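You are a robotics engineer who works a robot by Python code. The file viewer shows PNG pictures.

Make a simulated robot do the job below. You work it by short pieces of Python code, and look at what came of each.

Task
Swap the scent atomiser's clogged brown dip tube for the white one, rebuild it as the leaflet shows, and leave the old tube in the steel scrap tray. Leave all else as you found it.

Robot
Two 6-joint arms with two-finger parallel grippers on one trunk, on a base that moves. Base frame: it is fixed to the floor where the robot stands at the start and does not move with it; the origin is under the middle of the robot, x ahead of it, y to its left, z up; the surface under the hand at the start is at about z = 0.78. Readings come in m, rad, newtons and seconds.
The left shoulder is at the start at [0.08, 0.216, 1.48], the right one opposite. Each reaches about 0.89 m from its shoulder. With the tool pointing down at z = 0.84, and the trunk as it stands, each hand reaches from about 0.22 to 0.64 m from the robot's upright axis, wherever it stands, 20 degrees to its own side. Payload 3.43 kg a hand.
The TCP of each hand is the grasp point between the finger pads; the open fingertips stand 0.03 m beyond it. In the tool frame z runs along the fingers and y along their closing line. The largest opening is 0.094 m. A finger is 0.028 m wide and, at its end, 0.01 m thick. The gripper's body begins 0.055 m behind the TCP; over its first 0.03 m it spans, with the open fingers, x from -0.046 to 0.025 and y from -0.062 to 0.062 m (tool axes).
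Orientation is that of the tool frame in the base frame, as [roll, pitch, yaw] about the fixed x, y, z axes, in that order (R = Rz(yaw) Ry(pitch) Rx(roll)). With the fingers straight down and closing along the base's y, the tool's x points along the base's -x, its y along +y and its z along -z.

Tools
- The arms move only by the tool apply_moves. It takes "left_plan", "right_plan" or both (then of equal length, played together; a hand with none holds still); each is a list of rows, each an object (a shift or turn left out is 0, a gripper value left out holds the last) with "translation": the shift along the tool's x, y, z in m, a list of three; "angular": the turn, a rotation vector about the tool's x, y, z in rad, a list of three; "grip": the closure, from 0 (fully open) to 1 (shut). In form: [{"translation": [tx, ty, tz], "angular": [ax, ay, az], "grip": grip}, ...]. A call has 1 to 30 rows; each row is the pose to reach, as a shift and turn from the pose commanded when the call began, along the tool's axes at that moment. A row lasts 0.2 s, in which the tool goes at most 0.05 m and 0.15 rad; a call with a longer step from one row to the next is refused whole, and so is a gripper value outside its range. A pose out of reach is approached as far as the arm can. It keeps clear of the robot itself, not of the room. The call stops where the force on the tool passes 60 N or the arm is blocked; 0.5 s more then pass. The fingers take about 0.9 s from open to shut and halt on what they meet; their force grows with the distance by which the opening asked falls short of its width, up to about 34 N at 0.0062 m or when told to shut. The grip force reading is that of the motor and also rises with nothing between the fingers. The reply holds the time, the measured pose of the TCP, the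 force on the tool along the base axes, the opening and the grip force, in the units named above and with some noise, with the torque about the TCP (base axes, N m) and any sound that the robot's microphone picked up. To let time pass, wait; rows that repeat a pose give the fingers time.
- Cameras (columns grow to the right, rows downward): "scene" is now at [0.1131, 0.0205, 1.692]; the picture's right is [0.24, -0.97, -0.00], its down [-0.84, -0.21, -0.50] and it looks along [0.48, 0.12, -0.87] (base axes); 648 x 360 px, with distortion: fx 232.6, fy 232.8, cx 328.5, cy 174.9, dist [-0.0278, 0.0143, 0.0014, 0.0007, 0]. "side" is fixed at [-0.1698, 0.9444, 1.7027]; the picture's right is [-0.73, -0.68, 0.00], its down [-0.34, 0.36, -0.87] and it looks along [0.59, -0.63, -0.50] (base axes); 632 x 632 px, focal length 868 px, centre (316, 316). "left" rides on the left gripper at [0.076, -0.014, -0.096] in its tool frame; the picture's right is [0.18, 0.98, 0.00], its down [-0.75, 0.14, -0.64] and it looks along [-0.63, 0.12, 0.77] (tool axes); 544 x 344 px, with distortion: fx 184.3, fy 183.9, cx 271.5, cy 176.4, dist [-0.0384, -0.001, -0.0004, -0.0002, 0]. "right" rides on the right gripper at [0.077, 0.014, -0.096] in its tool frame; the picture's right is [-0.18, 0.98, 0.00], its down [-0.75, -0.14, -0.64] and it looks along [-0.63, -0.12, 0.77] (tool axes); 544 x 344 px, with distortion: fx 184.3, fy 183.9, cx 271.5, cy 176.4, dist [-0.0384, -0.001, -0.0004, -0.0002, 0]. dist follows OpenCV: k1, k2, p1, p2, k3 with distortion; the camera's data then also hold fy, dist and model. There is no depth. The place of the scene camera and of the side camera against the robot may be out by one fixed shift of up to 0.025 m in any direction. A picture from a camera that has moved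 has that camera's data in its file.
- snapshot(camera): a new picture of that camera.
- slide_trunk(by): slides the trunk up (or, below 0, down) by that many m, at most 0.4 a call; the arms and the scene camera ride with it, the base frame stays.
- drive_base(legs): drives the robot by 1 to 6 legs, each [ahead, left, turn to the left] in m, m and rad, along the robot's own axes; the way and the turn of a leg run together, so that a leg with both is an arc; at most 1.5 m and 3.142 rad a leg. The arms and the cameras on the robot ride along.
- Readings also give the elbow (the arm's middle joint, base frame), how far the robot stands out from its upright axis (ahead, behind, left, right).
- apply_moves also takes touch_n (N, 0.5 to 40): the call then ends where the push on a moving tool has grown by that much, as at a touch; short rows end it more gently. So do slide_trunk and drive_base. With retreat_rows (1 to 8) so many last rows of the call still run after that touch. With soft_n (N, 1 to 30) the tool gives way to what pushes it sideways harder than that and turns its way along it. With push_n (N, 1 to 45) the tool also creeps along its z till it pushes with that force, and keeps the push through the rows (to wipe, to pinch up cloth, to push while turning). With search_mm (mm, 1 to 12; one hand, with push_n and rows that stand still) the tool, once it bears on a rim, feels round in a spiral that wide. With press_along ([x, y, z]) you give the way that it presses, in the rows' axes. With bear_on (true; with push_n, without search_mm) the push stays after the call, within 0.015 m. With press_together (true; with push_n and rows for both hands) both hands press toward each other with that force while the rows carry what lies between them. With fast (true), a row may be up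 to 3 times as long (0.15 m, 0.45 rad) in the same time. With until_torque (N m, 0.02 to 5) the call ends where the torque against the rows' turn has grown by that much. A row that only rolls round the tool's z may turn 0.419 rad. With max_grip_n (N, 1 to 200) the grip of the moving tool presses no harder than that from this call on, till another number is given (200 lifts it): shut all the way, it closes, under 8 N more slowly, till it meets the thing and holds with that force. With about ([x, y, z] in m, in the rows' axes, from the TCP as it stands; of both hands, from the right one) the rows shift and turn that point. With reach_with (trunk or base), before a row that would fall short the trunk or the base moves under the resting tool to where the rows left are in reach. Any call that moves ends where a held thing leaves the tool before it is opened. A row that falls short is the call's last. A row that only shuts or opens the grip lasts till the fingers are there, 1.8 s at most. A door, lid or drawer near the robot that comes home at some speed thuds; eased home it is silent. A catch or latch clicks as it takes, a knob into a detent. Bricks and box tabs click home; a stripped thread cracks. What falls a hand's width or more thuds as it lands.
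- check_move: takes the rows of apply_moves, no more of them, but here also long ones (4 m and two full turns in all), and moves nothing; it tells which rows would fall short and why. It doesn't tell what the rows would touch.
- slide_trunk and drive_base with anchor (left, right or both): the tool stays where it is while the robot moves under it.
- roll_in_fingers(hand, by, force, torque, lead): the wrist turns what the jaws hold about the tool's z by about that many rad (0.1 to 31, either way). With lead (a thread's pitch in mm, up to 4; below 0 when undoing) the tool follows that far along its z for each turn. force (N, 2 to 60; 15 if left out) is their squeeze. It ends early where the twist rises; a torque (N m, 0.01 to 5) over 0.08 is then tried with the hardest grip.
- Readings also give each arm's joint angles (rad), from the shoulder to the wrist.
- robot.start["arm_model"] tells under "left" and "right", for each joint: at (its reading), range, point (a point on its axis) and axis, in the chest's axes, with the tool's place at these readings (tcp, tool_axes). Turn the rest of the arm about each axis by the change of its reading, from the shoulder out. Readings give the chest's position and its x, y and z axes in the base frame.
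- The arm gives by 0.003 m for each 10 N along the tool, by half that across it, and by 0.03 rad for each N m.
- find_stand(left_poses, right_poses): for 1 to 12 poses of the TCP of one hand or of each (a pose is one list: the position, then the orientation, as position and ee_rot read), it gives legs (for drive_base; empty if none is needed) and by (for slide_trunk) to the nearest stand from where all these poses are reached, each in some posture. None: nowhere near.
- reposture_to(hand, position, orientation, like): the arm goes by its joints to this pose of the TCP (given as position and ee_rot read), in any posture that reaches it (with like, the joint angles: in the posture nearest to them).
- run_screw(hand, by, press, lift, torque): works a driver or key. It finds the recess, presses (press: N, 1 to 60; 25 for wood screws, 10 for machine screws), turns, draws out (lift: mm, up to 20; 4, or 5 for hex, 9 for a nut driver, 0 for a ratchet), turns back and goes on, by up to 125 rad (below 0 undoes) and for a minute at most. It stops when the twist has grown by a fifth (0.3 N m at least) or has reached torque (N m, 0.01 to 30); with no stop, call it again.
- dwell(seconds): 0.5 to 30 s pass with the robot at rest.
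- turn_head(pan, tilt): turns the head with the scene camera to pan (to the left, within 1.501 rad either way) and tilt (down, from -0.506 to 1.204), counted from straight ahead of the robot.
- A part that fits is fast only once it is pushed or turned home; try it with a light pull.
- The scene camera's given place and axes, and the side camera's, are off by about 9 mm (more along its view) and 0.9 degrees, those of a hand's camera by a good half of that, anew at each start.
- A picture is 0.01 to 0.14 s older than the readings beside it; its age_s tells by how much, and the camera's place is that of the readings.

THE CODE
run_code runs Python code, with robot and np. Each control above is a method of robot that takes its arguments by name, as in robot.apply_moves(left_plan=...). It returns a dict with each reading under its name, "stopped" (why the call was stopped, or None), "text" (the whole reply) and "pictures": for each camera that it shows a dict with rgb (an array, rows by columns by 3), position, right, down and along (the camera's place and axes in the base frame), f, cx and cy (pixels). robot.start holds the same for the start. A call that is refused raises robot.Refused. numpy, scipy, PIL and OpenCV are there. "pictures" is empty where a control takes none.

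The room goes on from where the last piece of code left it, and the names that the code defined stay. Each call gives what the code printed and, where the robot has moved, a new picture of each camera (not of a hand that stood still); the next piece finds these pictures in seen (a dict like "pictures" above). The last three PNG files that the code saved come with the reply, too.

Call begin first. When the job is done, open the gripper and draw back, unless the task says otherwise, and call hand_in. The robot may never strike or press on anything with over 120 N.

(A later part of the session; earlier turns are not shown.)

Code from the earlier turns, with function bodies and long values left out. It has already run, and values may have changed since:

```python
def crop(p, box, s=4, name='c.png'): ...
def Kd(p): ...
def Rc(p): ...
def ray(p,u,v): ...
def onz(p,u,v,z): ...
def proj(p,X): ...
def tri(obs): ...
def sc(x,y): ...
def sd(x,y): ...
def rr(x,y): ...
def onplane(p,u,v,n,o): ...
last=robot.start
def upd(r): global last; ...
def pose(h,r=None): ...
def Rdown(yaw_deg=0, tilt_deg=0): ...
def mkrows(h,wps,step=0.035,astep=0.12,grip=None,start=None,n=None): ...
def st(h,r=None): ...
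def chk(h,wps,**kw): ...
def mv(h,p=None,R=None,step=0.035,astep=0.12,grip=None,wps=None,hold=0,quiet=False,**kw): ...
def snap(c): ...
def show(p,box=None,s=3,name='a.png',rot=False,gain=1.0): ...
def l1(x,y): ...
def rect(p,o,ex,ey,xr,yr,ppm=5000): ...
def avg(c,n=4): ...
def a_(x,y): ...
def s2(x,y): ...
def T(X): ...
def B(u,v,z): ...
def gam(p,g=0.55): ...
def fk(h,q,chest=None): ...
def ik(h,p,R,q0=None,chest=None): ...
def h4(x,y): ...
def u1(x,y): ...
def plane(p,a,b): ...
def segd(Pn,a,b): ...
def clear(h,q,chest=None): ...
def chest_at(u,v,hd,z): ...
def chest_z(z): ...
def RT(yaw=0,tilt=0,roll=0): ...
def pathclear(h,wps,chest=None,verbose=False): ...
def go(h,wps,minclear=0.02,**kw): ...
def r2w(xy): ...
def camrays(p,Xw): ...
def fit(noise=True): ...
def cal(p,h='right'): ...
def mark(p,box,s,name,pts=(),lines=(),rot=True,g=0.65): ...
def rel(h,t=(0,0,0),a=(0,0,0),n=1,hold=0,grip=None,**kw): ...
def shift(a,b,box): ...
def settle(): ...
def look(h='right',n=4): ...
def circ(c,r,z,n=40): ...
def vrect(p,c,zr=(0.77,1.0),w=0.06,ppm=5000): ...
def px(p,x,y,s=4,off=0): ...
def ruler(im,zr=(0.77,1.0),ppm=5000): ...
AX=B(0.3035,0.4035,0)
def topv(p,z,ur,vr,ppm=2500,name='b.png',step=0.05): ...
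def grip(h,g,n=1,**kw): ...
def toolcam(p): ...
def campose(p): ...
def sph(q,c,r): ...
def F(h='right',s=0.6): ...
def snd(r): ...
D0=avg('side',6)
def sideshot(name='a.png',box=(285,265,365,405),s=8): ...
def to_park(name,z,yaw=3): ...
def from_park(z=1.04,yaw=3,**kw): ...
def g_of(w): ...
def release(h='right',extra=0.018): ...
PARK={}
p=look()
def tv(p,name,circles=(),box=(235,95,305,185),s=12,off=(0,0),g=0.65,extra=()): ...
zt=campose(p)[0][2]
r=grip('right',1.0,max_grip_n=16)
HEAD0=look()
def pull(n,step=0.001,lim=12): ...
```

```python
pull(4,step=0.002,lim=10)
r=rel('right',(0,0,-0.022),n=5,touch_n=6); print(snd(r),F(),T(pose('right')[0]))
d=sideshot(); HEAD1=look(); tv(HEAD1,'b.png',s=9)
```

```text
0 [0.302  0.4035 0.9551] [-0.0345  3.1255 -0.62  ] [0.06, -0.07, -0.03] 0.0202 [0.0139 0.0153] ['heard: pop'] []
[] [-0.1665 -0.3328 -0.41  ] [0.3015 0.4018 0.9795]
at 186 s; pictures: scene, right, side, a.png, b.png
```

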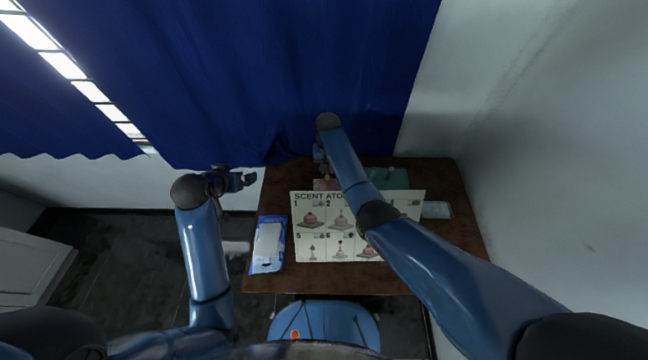

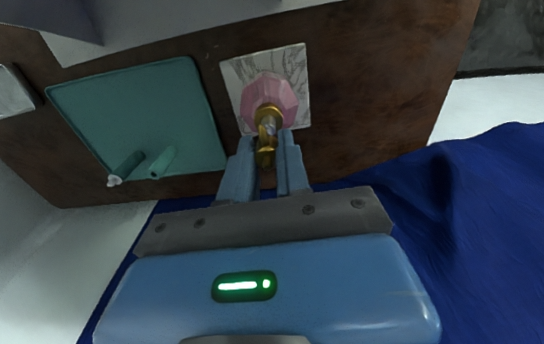

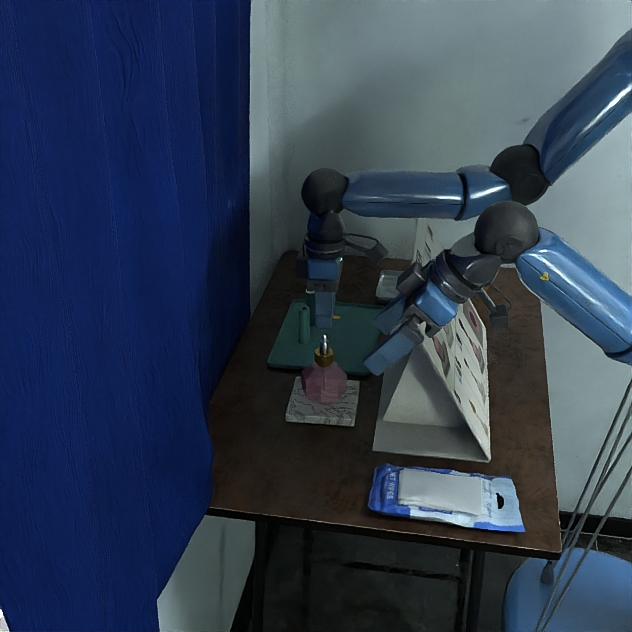

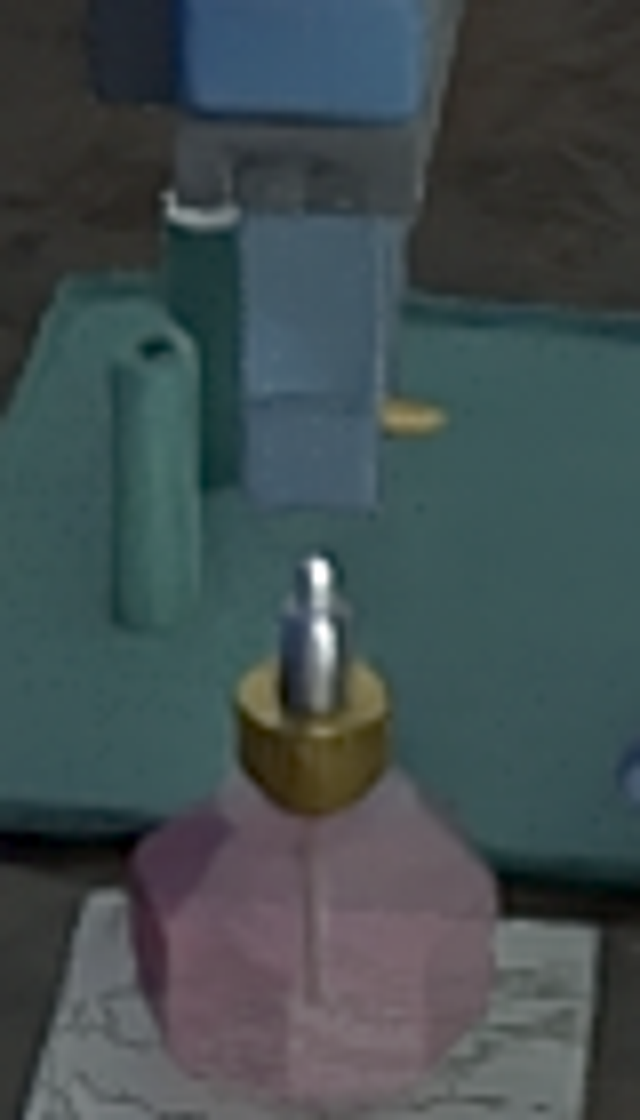

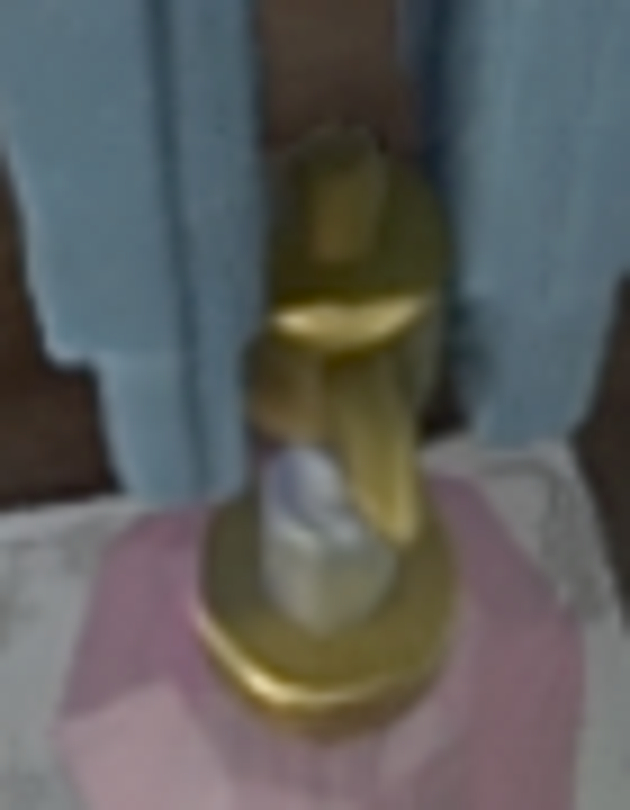

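```python
go('right',(AX+[0,0,1.03],RT(3)),quiet=True)
to_park('head',0.824)
r=rel('right',(0,0,0.016),n=16,touch_n=1.8); print(snd(r),T(pose('right')[0]),F())
p=look(); tv(p,'a.png',s=8); PARK['head']=(campose(p),pose('right'),p)
```

```text
[0.7992 0.2093 0.8256] [-3.14, 0.003, -2.521] 0.0202
["stopped in row 12 (right hand): the force on the tool changed by as much as was asked; the commanded pose now lies on the row's line, as far along as the tool got"] [0.7988 0.2086 0.813 ] [ 0.5305 -0.044   1.13  ]
at 198 s; pictures: scene, right, side, a.png
```

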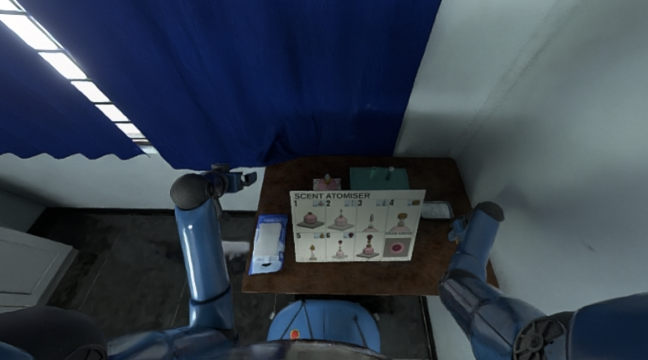

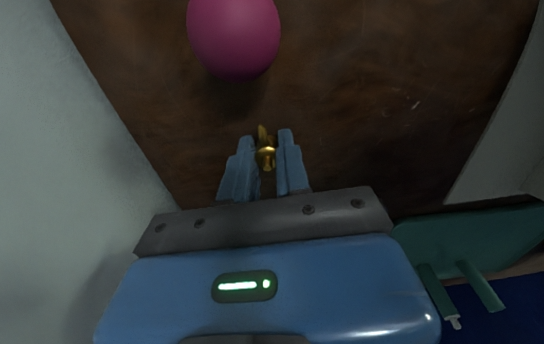

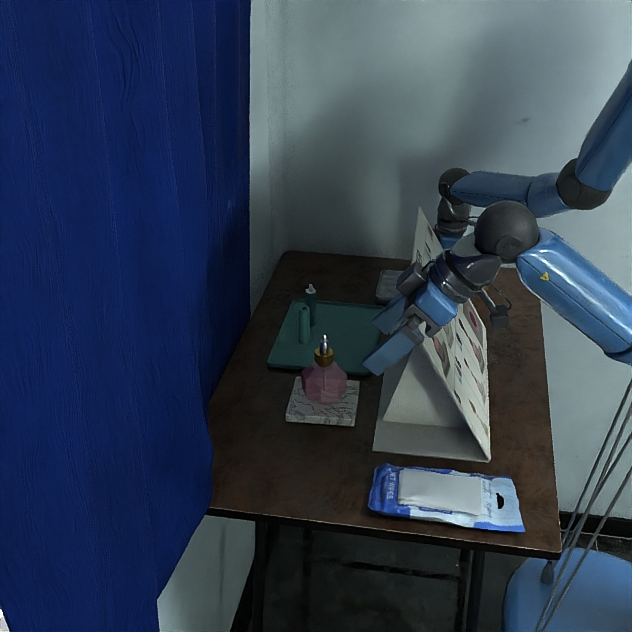

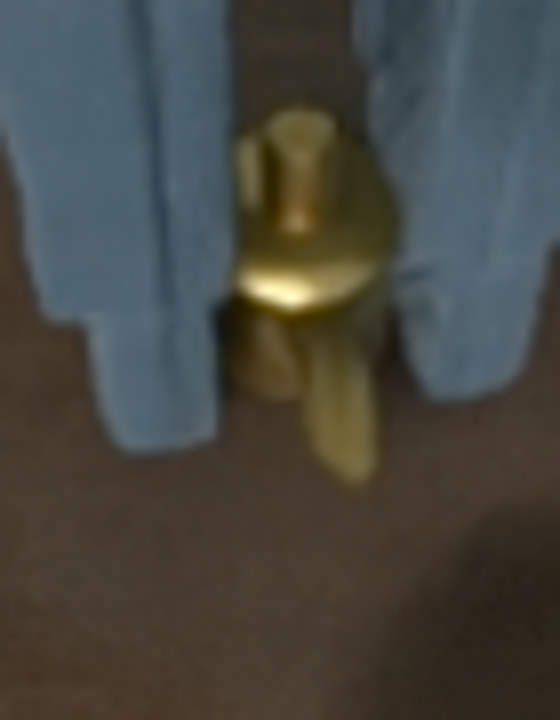

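```python
r=release(); print(snd(r),last['right_opening']); p1=look(); PARK['head_open']=p1
tv(p1,'a.png',s=7)
rel('right',(0,0,-0.04),n=4); settle(); p=look(); tv(p,'b.png',s=7)
from_park(0.98,grip=g_of(0.055))
AX=B(0.3025,0.4035,0)
go('right',(AX+[0,0,0.904],RT(3)),step=0.02); settle(); p=look(); print(T(p['tcp']),T(campose(p)[0]))
zt=campose(p)[0][2]
tv(p,'c.png',[(0.0168,zt-0.892),(0.008,zt-0.914)],box=(230,105,310,200),s=10)
```

```text
[] 0.038
[0.3031 0.4021 0.9794] [-3.139, 0.0, -2.513] 0.055
right t 208.8 p [ 0.7018 -0.0011  0.9055] rot [-3.139  0.    -2.523] F [0.7, 0.2, 0.0] M [-0.01, -0.01, -0.01] open 0.055 gf 0.1 stopped None
[0.3044 0.4042 0.9059] [0.3037 0.4052 0.9054]
at 209 s; pictures: scene, right, side, a.png, b.png, c.png
```

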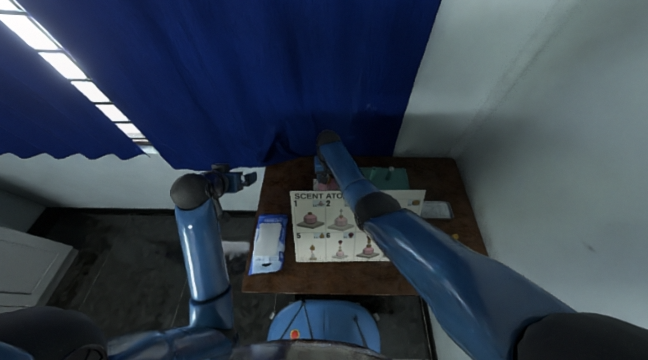

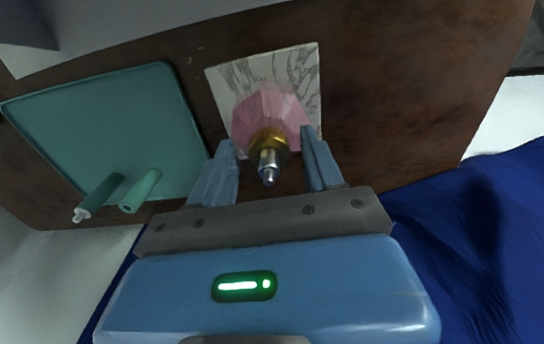

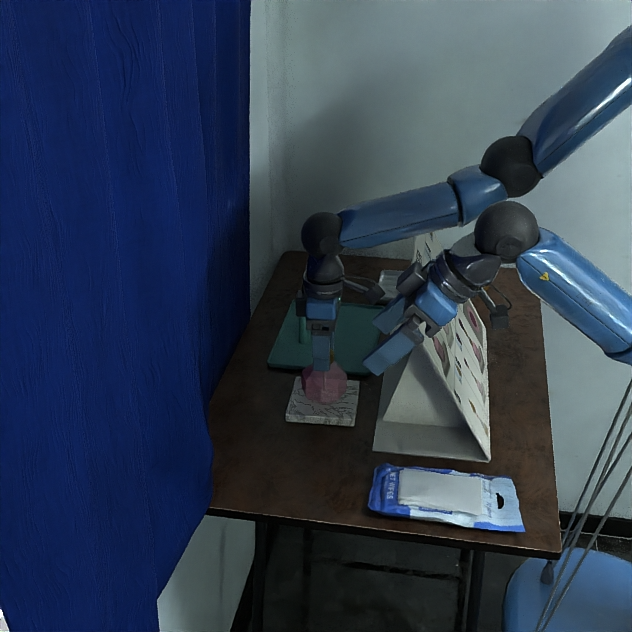

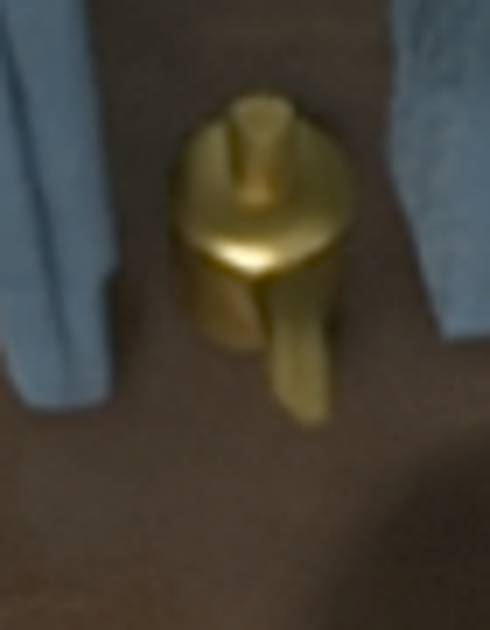

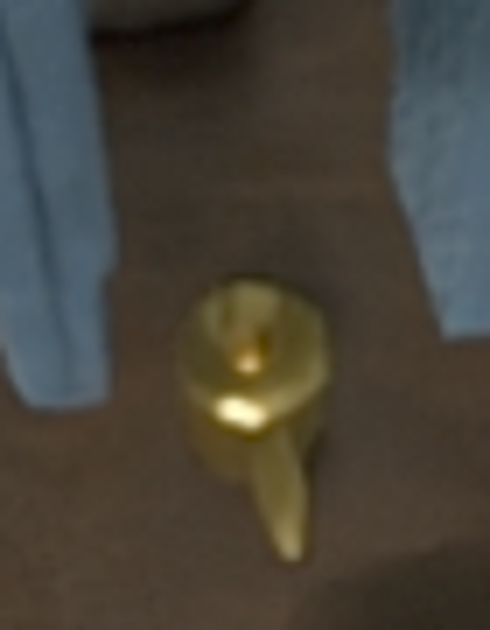

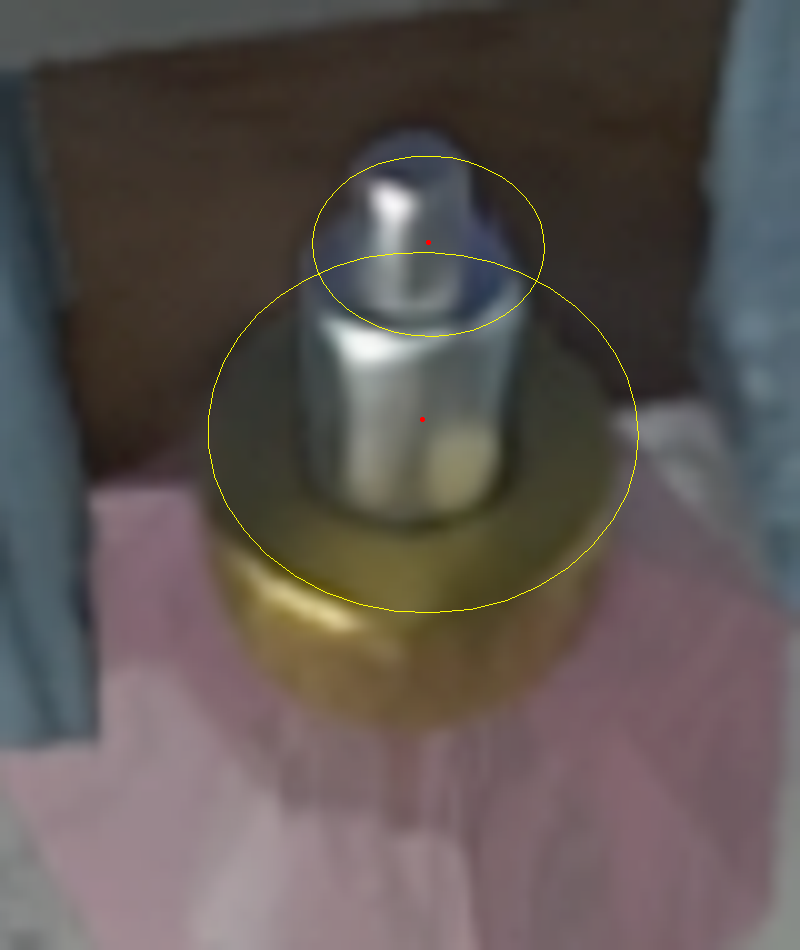

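```python
rel('right',(0.0013,0.0012,0.001)); settle(); p=look(); print(T(p['tcp']),T(campose(p)[0])); zt=campose(p)[0][2]
C0=p; tv(p,'a.png',[(0.0168,zt-0.8915),(0.008,zt-0.913)],box=(230,105,310,200),s=8)
r=rel('right',a=(0,0,np.pi/2),n=8); settle(); p=look(); print(snd(r),T(p['tcp']),T(campose(p)[0])); zt=campose(p)[0][2]
C1=p; tv(p,'b.png',[(0.0168,zt-0.8915),(0.008,zt-0.913)],box=(230,105,310,200),s=8)
print(last['right_joint angles'])
```

```text
[0.3035 0.4052 0.9045] [0.3026 0.4039 0.9049]
[] [0.3019 0.4033 0.9036] [0.3034 0.4037 0.9054]
[-0.368, 0.721, 0.0, 0.661, 0.002, -1.384, 1.895]
at 213 s; pictures: scene, right, side, a.png, b.png
```

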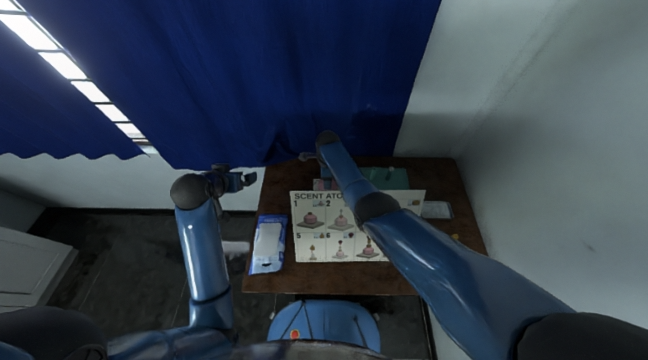

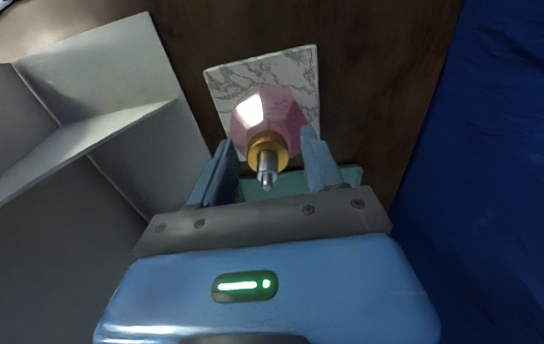

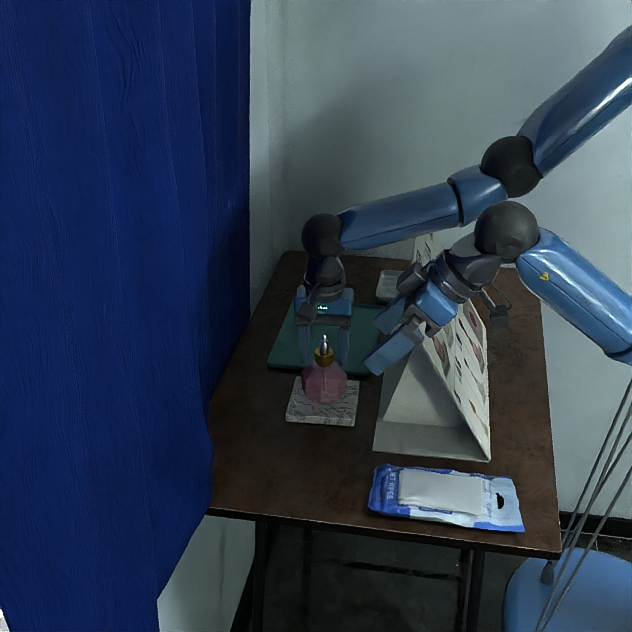

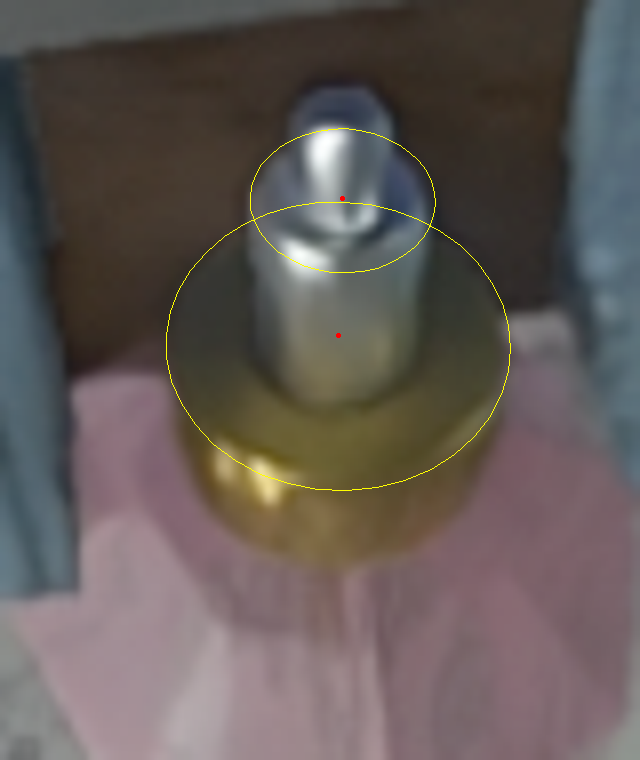

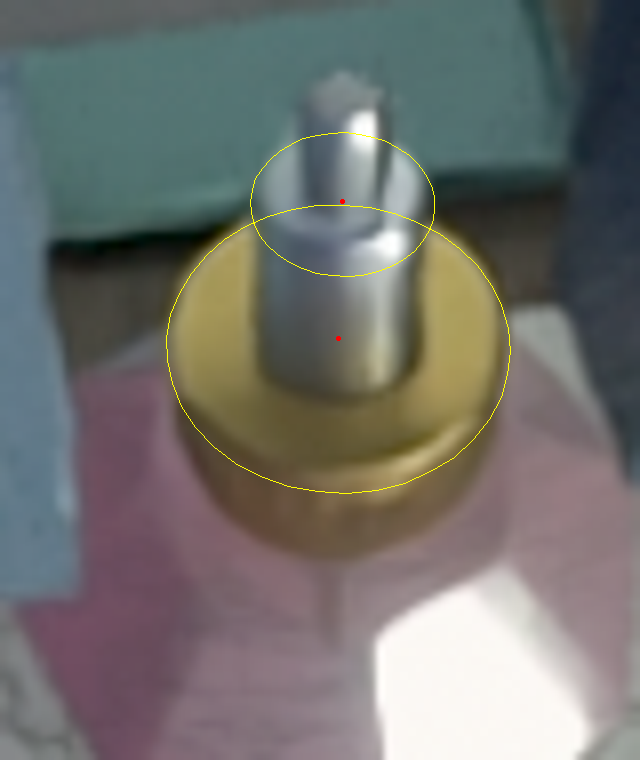

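```python
r=grip('right',1.0,max_grip_n=22); print(F(),last['right_opening'],last['right_grasp_force'],snd(r))
def plinth():
    d=avg('side',3); 
    return np.r_[shift(D0,d,(283,400,310,430)),shift(D0,d,(340,378,362,430))].round(2)
for i in range(3):
    r=rel('right',a=(0,0,-0.1),n=2,until_torque=0.5); m=r['right_moment']; f=F()
    print(i,T(pose('right')[0]),last['right_ee_rot'],f,m,last['right_moment'],last['right_opening'],plinth(),snd(r))
    if np.abs(plinth()).max()>0.7: break
```

```text
[0.1034 2.3234 1.23  ] 0.0309 19.2 []
0 [0.3018 0.4031 0.9032] [-3.14, -0.003, 2.288] [ 0.0913 -0.1538  0.05  ] [0.06, -0.01, -0.05] [0.01, -0.03, -0.04] 0.0309 [0.01 0.02 0.05 0.05] []
1 [0.3018 0.4031 0.9032] [-3.139, -0.001, 2.389] [-2.1728 -0.79   -0.35  ] [0.02, -0.04, -0.06] [0.01, -0.03, -0.02] 0.0309 [-0.01  0.04  0.02  0.01] []
2 [0.3019 0.4031 0.9033] [-3.141, -0.002, 2.487] [-2.0556  1.3699  0.5   ] [0.02, -0.05, -0.02] [-0.02, 0.01, -0.04] 0.0309 [-0.02  0.07  0.06  0.03] []
at 219 s; pictures: scene, right, side
```

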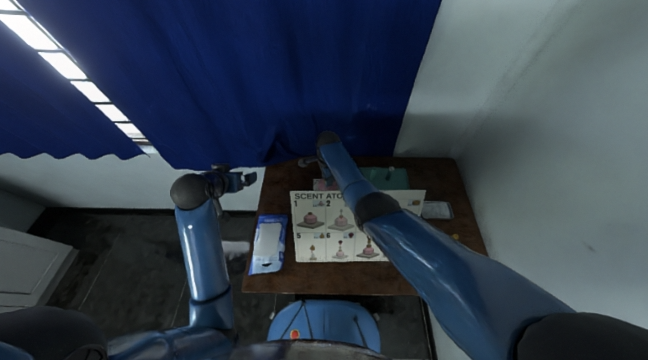

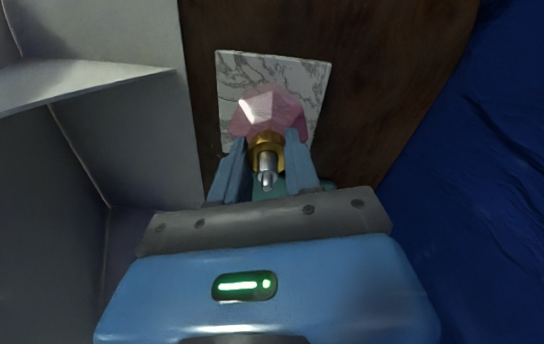

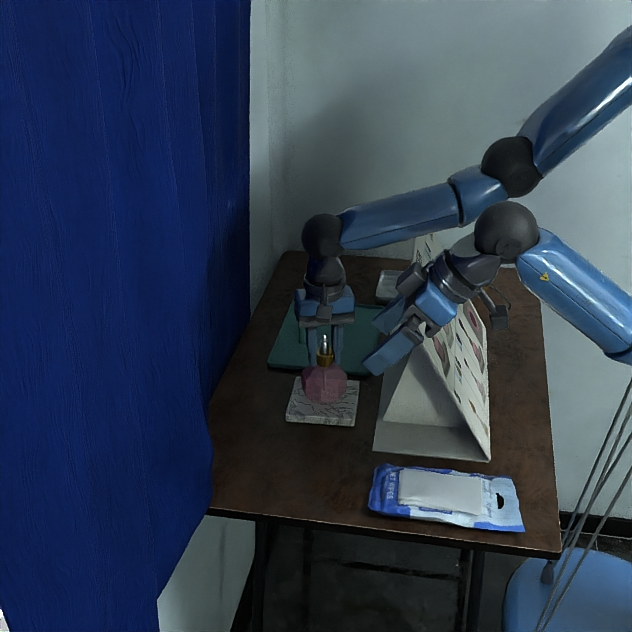

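```python
ang=0.3; lift=0
def unscrew(n,da=0.5,pitch=0.0025):
    global ang,lift
    f=F()
    for i in range(n):
        if last['right_joint angles'][6]-da<-2.85: break
        dz=pitch*da/(2*np.pi)+np.clip((f[2]+1.0)*0.00015,-0.0004,0.0005)
        r=rel('right',(0,0,-dz),(0,0,-da),n=3,until_torque=0.4); m=r['right_moment']; f=F(); ang+=da; lift+=dz
        print('%.1f %.1f'%(ang,lift*1000),T(pose('right')[0]),f.round(1),m,last['right_opening'],last['right_joint angles'][6],plinth(),snd(r),snd(last))
        if r['stopped'] or np.abs(f).max()>9 or snd(r): break
unscrew(8)
```

```text
0.8 0.3 [0.3019 0.4028 0.9035] [ 0.2 -0.6 -0.1] [0.02, 0.03, -0.03] 0.0309 1.1 [-0.02  0.03  0.04  0.02] [] []
1.3 0.7 [0.3021 0.4028 0.9037] [ 0.3 -1.2 -0. ] [0.04, -0.01, 0.01] 0.0309 0.6 [-0.02  0.08  0.02  0.02] [] []
1.8 1.0 [0.3024 0.4027 0.9039] [ 0.1 -0.9  0.2] [0.02, 0.0, -0.01] 0.0309 0.099 [ 0.01 -0.01  0.03  0.01] [] []
2.3 1.4 [0.3025 0.4029 0.9041] [ 0.1 -1.1  0. ] [-0.02, -0.01, -0.02] 0.0309 -0.403 [ 0.02  0.02 -0.01  0.01] [] []
2.8 1.8 [0.3032 0.4017 0.9038] [-0.1 -1.2  0.2] [0.03, -0.02, -0.07] 0.0309 -0.904 [-0.04  0.    0.05  0.02] [] []
3.3 2.1 [0.3032 0.4018 0.904 ] [ 2.8  1.2 -0.4] [0.02, 0.01, -0.02] 0.0309 -1.405 [-0.05  0.05  0.03  0.05] [] []
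3.8 2.4 [0.3031 0.402  0.9042] [ 2.1  1.4 -0.3] [-0.02, 0.01, -0.01] 0.0309 -1.908 [-0.04  0.01  0.02  0.05] [] []
4.3 2.7 [0.304  0.4042 0.9042] [ 0.2  1.9 -2.4] [-0.01, -0.01, -0.04] 0.0309 -2.402 [-0.02  0.04 -0.01  0.02] [] []
at 232 s; pictures: scene, right, side
```

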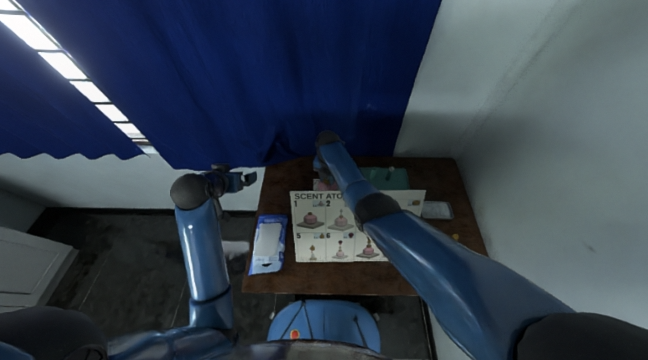

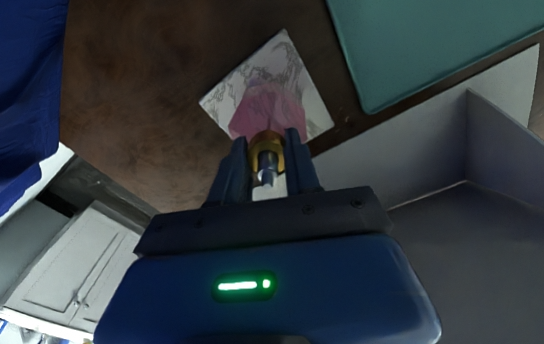

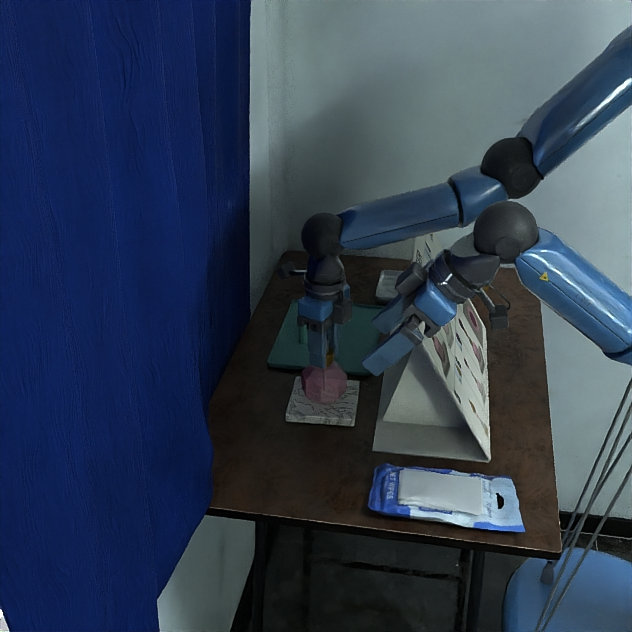

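```python
def regrip(back,dz=0.0):
    grip('right',g_of(0.044)); 
    r=rel('right',(0,0,dz),(0,0,back/2),n=8); r2=rel('right',(0,0,0),(0,0,back/2),n=8); settle()
    p=look(); print(snd(r),snd(r2),T(p['tcp']),T(campose(p)[0]),last['right_joint angles'][6]); return p
p=regrip(4.3,0.0008); zt=campose(p)[0][2]
tv(p,'a.png',[(0.0162,zt-0.8945)],box=(230,105,310,200),s=8)
r=grip('right',1.0); print(F(),last['right_opening'],last['right_grasp_force'],snd(r))
unscrew(9)
```

```text
[] [] [0.3026 0.4024 0.9049] [0.3013 0.404  0.9063] 1.901
[0.0241 2.2555 0.82  ] 0.0317 20.1 []
4.8 3.3 [0.3026 0.4026 0.9049] [-0.1 -0.3 -0.9] [-0.01, 0.0, -0.05] 0.0317 1.395 [-0.02  0.02  0.02  0.03] [] []
5.3 3.5 [0.3027 0.4025 0.9051] [ 0.3 -1.  -1.4] [0.01, -0.04, -0.01] 0.0317 0.897 [-0.02  0.02  0.05  0.05] [] []
5.8 3.7 [0.3029 0.4025 0.9053] [ 0.4 -1.3 -2. ] [0.03, 0.01, -0.01] 0.0317 0.394 [0.   0.03 0.03 0.07] [] []
6.3 3.7 [0.3034 0.4028 0.9064] [ 0.3  1.9 -0.2] [0.0, 0.0, 0.0] 0.0317 -0.099 [-0.    0.01  0.01  0.02] [] []
6.8 4.0 [0.3035 0.4028 0.9066] [ 0.4 -0.5 -0. ] [0.02, -0.03, 0.02] 0.0317 -0.602 [-0.03  0.06  0.06  0.02] [] []
7.3 4.4 [0.3035 0.403  0.9068] [ 2.5 -0.9 -2.7] [-0.01, -0.03, -0.04] 0.0317 -1.101 [-0.02  0.03  0.06  0.02] [] []
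7.8 4.3 [0.3025 0.4041 0.907 ] [ 2.4 -1.4 -0.6] [-0.04, -0.04, -0.01] 0.0317 -1.602 [ 0.02  0.04  0.06 -0.03] [] []
8.3 4.6 [0.3025 0.4042 0.9072] [ 0.4 -1.1 -0.3] [0.02, -0.02, -0.04] 0.0317 -2.105 [-0.02  0.06  0.06  0.04] [] []
8.8 4.9 [0.3023 0.4042 0.9074] [-0.3  2.6 -0.1] [0.05, -0.04, 0.01] 0.0317 -2.602 [0.01 0.02 0.03 0.  ] [] []
at 254 s; pictures: scene, right, side, a.png
```

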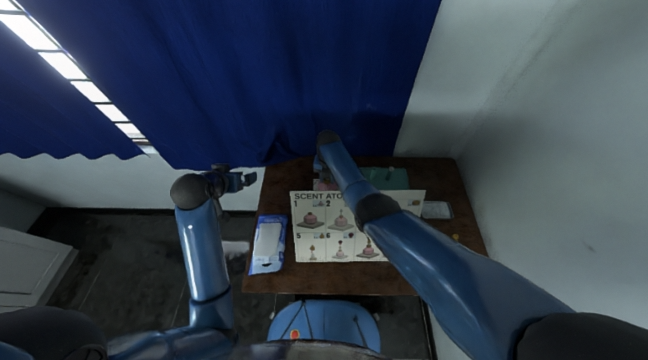

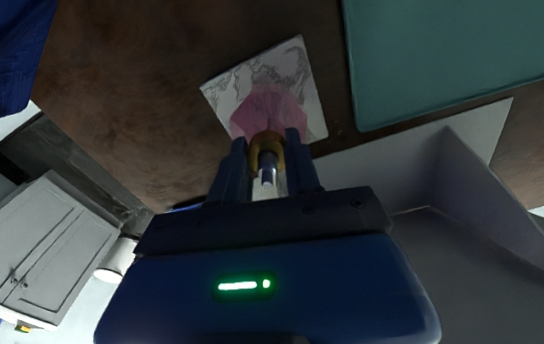

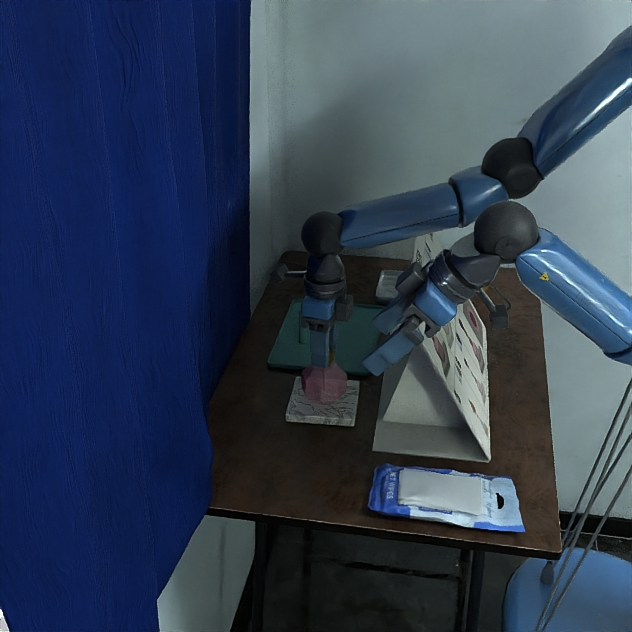

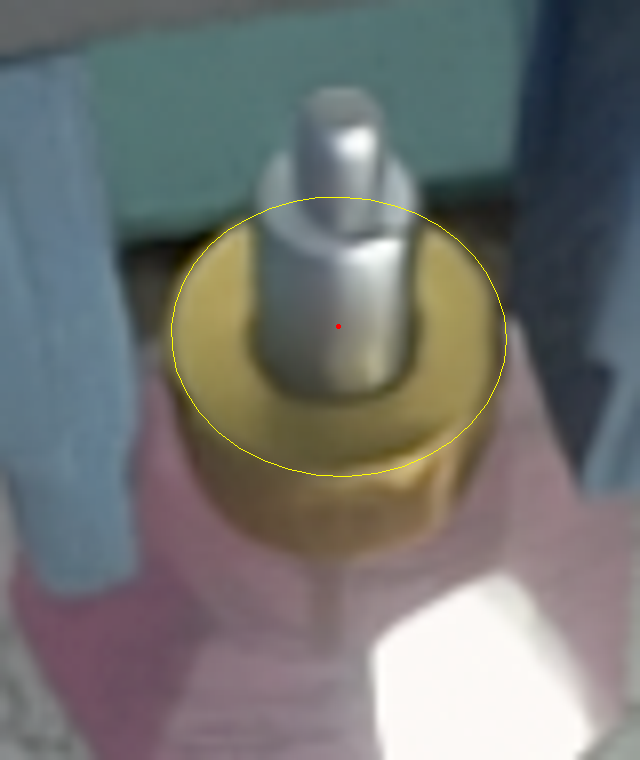

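```python
def test_pull(n=4,lim=3.5):
    z0=pose('right')[0][2]
    for i in range(n):
        r=rel('right',(0,0,-0.001)); f=F(); print('pull',i,(pose('right')[0][2]-z0)*1000,f.round(1),snd(r))
        if f[2]<-lim:
            rel('right',(0,0,0.001*(i+1))); print('held',F().round(1)); return False
    return True
free=test_pull(); print(free)
if not free:
    p=regrip(4.5,0.0003); zt=campose(p)[0][2]
    tv(p,'a.png',[(0.0162,zt-0.8965)],box=(230,105,310,200),s=8)
    r=grip('right',1.0); print(F(),last['right_opening'],last['right_grasp_force'],snd(r))
    unscrew(4); free=test_pull(); print(free)
```

```text
pull 0 0.0 [-0.4  2.8 -2.2] []
pull 1 0.0 [-0.7  3.2 -3.8] []
held [ 0.1  2.7 -0.1]
False
[] [] [0.3016 0.4019 0.9069] [0.3024 0.4035 0.9082] 1.895
[0.163  2.4159 0.15  ] 0.031 20.3 []
9.3 5.3 [0.3015 0.4022 0.9065] [0.2 2.7 0.1] [0.0, -0.01, 0.01] 0.031 1.396 [0.1  0.01 0.07 0.03] [] []
9.8 5.6 [0.3016 0.4021 0.9067] [ 0.1  2.5 -0. ] [0.0, -0.04, 0.02] 0.031 0.897 [0.09 0.05 0.15 0.04] [] []
10.3 6.0 [0.3017 0.4022 0.9069] [-0.  -0.6 -0.4] [0.02, 0.01, -0.01] 0.031 0.394 [0.14 0.08 0.13 0.01] [] []
10.8 6.2 [0.3023 0.4045 0.9084] [ 2.6  2.1 -3.4] [0.03, 0.0, -0.01] 0.031 -0.108 [0.09 0.01 0.11 0.03] [] []
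pull 0 0.0 [ 2.4  2.  -5.3] []
held [ 0.3 -0.9 -2.9]
False
at 273 s; pictures: scene, right, side, a.png
```

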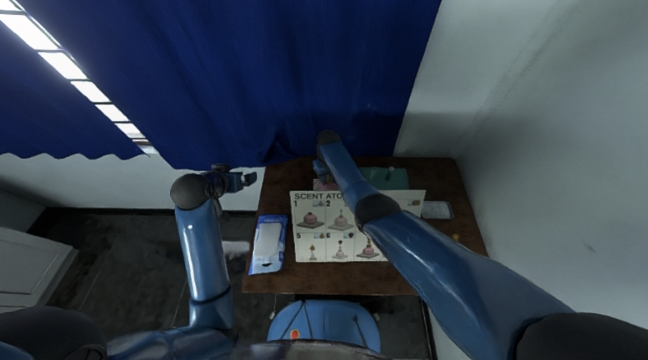

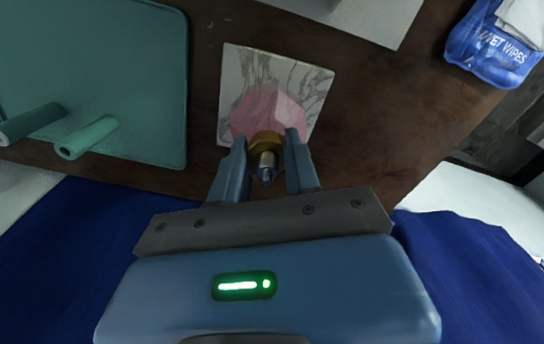

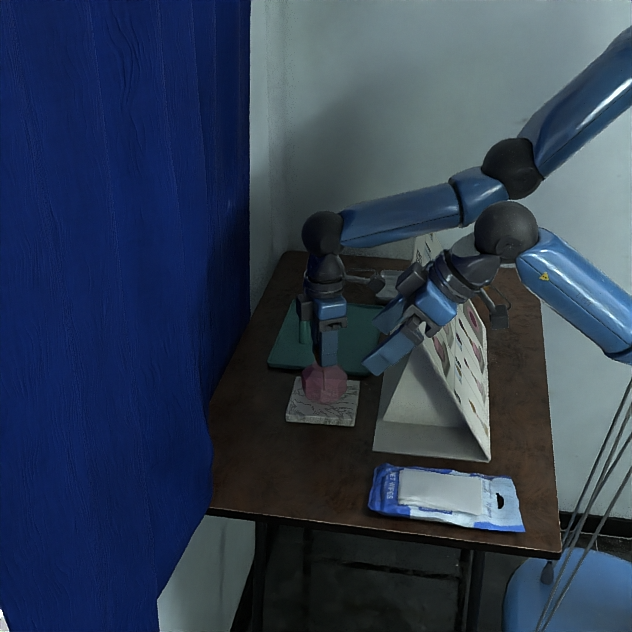

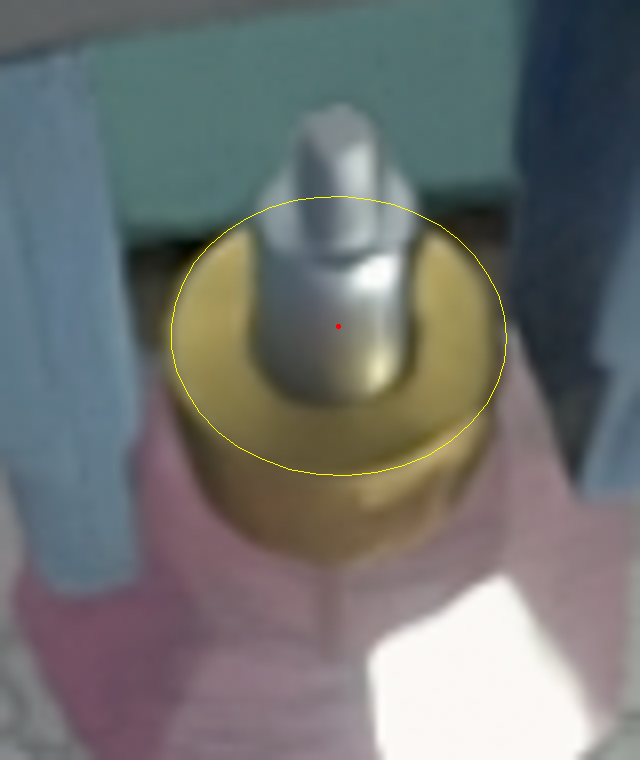

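```python
unscrew(5); free=test_pull(); print(free)
```

```text
11.3 6.1 [0.3024 0.4047 0.9086] [ 0.6 -1.7 -0.6] [0.01, -0.03, -0.02] 0.031 -0.606 [0.06 0.04 0.13 0.05] [] []
11.8 6.3 [0.3024 0.4047 0.9088] [ 0.2 -1.  -0.6] [0.03, -0.01, -0.03] 0.031 -1.101 [0.14 0.05 0.12 0.01] [] []
12.3 6.6 [0.3025 0.4028 0.9085] [ 0.4  2.1 -0.2] [0.0, -0.02, -0.04] 0.031 -1.606 [0.1  0.08 0.09 0.01] [] []
12.8 6.9 [0.3031 0.4021 0.9091] [0. 0. 0.] [0.0, 0.01, 0.03] 0.031 -2.103 [0.1  0.01 0.12 0.01] [] []
13.3 7.3 [0.3031 0.4028 0.9093] [ 0.   0.1 -0.2] [0.02, 0.01, 0.03] 0.031 -2.601 [0.13 0.   0.12 0.01] [] []
pull 0 0.7000000000000339 [-0.1  0.3 -0.5] []
pull 1 3.0000000000000027 [-0.1  0.1 -0.3] []
pull 2 3.9000000000000146 [ 0.1  0.7 -0.2] []
pull 3 4.6000000000000485 [ 0.2  0.  -0. ] []
True
at 286 s; pictures: scene, right, side
```

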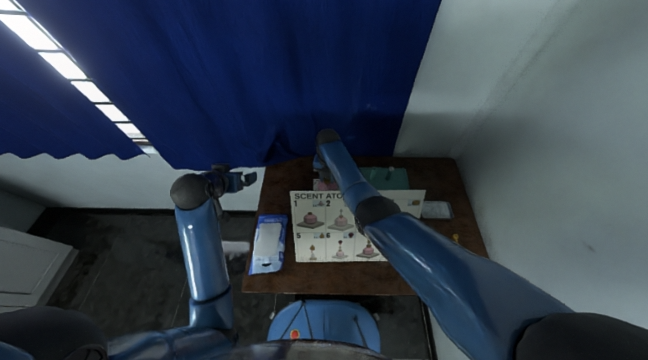

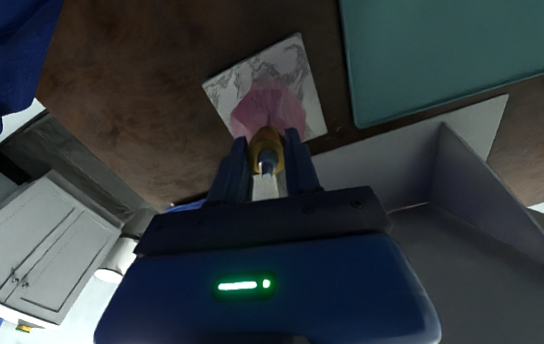

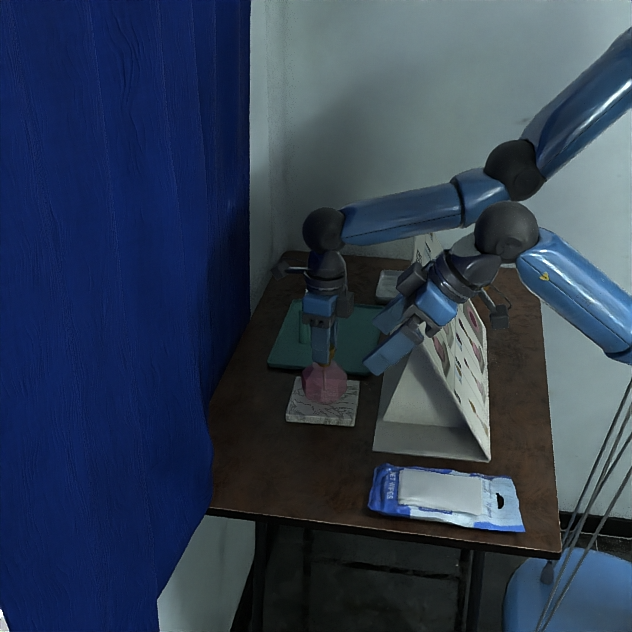

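```python
for i in range(4):
    r=rel('right',(0,0,-0.008 if i<3 else -0.036),n=4,touch_n=3); print(snd(r),T(pose('right')[0]),F().round(1))
    if r['stopped']: break
d=sideshot(); COL1=look(); tv(COL1,'b.png',s=9,g=0.5)
```

```text
[] [0.3016 0.4031 0.9223] [-0.1  0.1 -0.2]
[] [0.3006 0.4027 0.929 ] [ 0.3  0.1 -0.5]
[] [0.3024 0.4033 0.9368] [-0.2  0.   0. ]
[] [0.3025 0.4044 0.9747] [ 0.3 -0.2 -0.5]
at 294 s; pictures: scene, right, side, a.png, b.png
```

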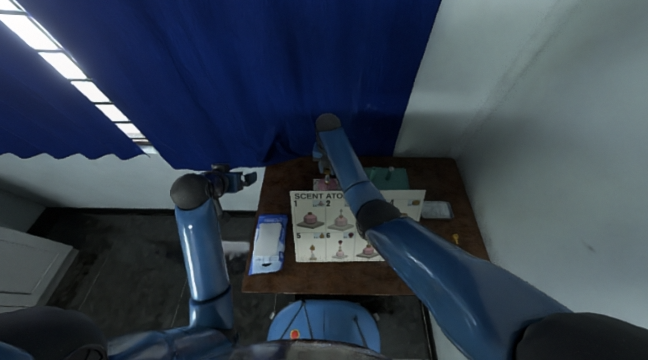

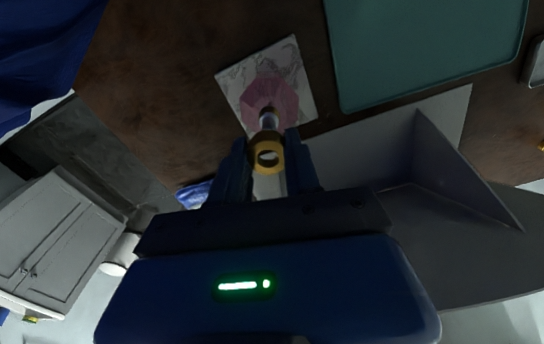

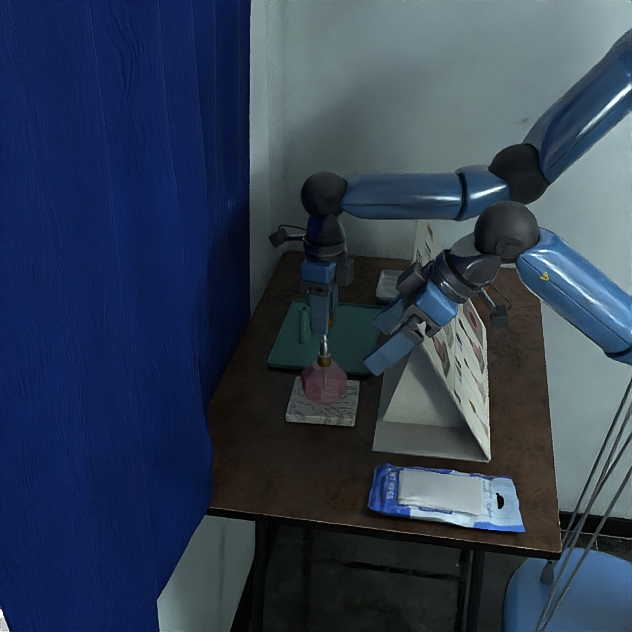

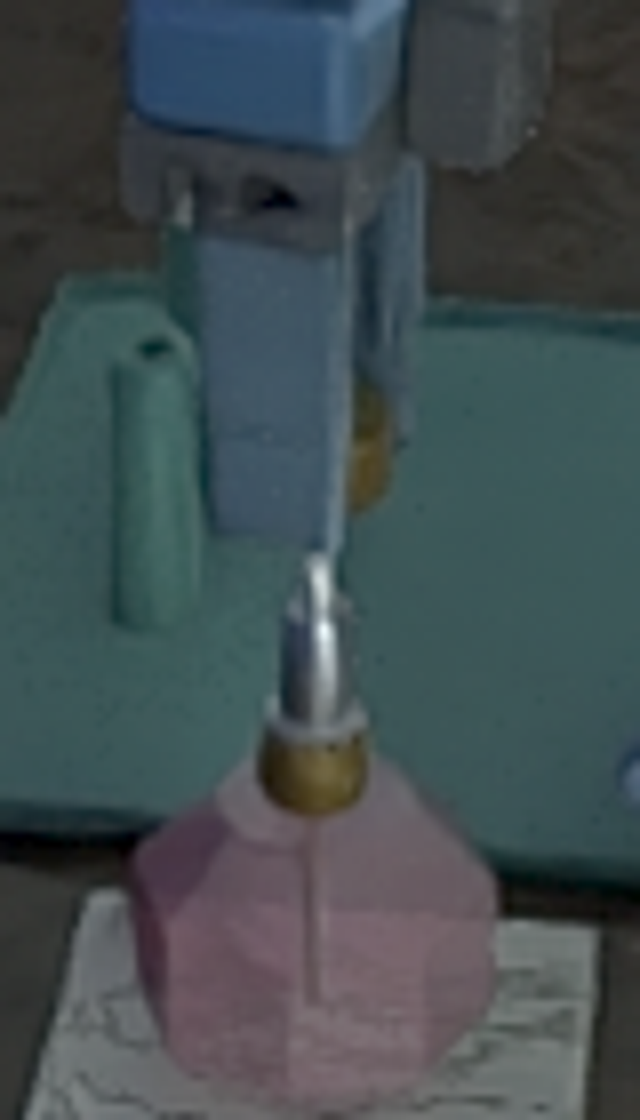

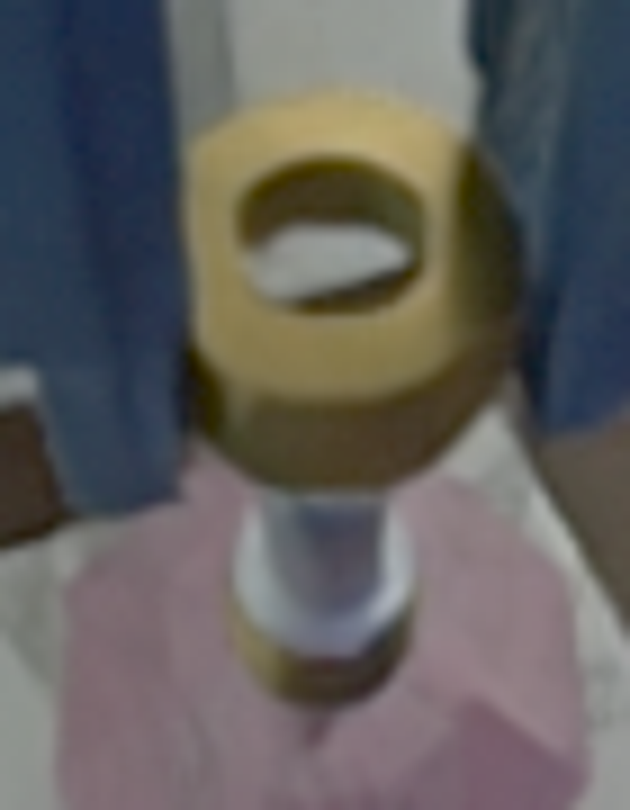

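```python
rel('right',(0,0,-0.04),n=2); rel('right',a=(0,0,2.92),n=10); settle(); print(last['right_joint angles'],last['right_ee_rot'])
go('right',(AX+[0,0,1.03],RT(3)),quiet=True)
to_park('collar',0.824)
r=rel('right',(0,0,0.018),n=18,touch_n=1.8); print(snd(r),T(pose('right')[0]),F())
p=look(); tv(p,'a.png',s=8); PARK['collar']=(campose(p),pose('right'),p)
```

```text
[-0.37, 0.665, 0.0, 1.114, 0.0, -1.775, 0.316] [-3.141, 0.0, -2.51]
[0.716  0.1293 0.8237] [3.141, 0.002, -2.52] 0.031
["stopped in row 17 (right hand): the force on the tool changed by as much as was asked; the commanded pose now lies on the row's line, as far along as the tool got"] [0.7166 0.1309 0.8093] [-0.0998 -0.34    1.1   ]
at 310 s; pictures: scene, right, side, a.png
```

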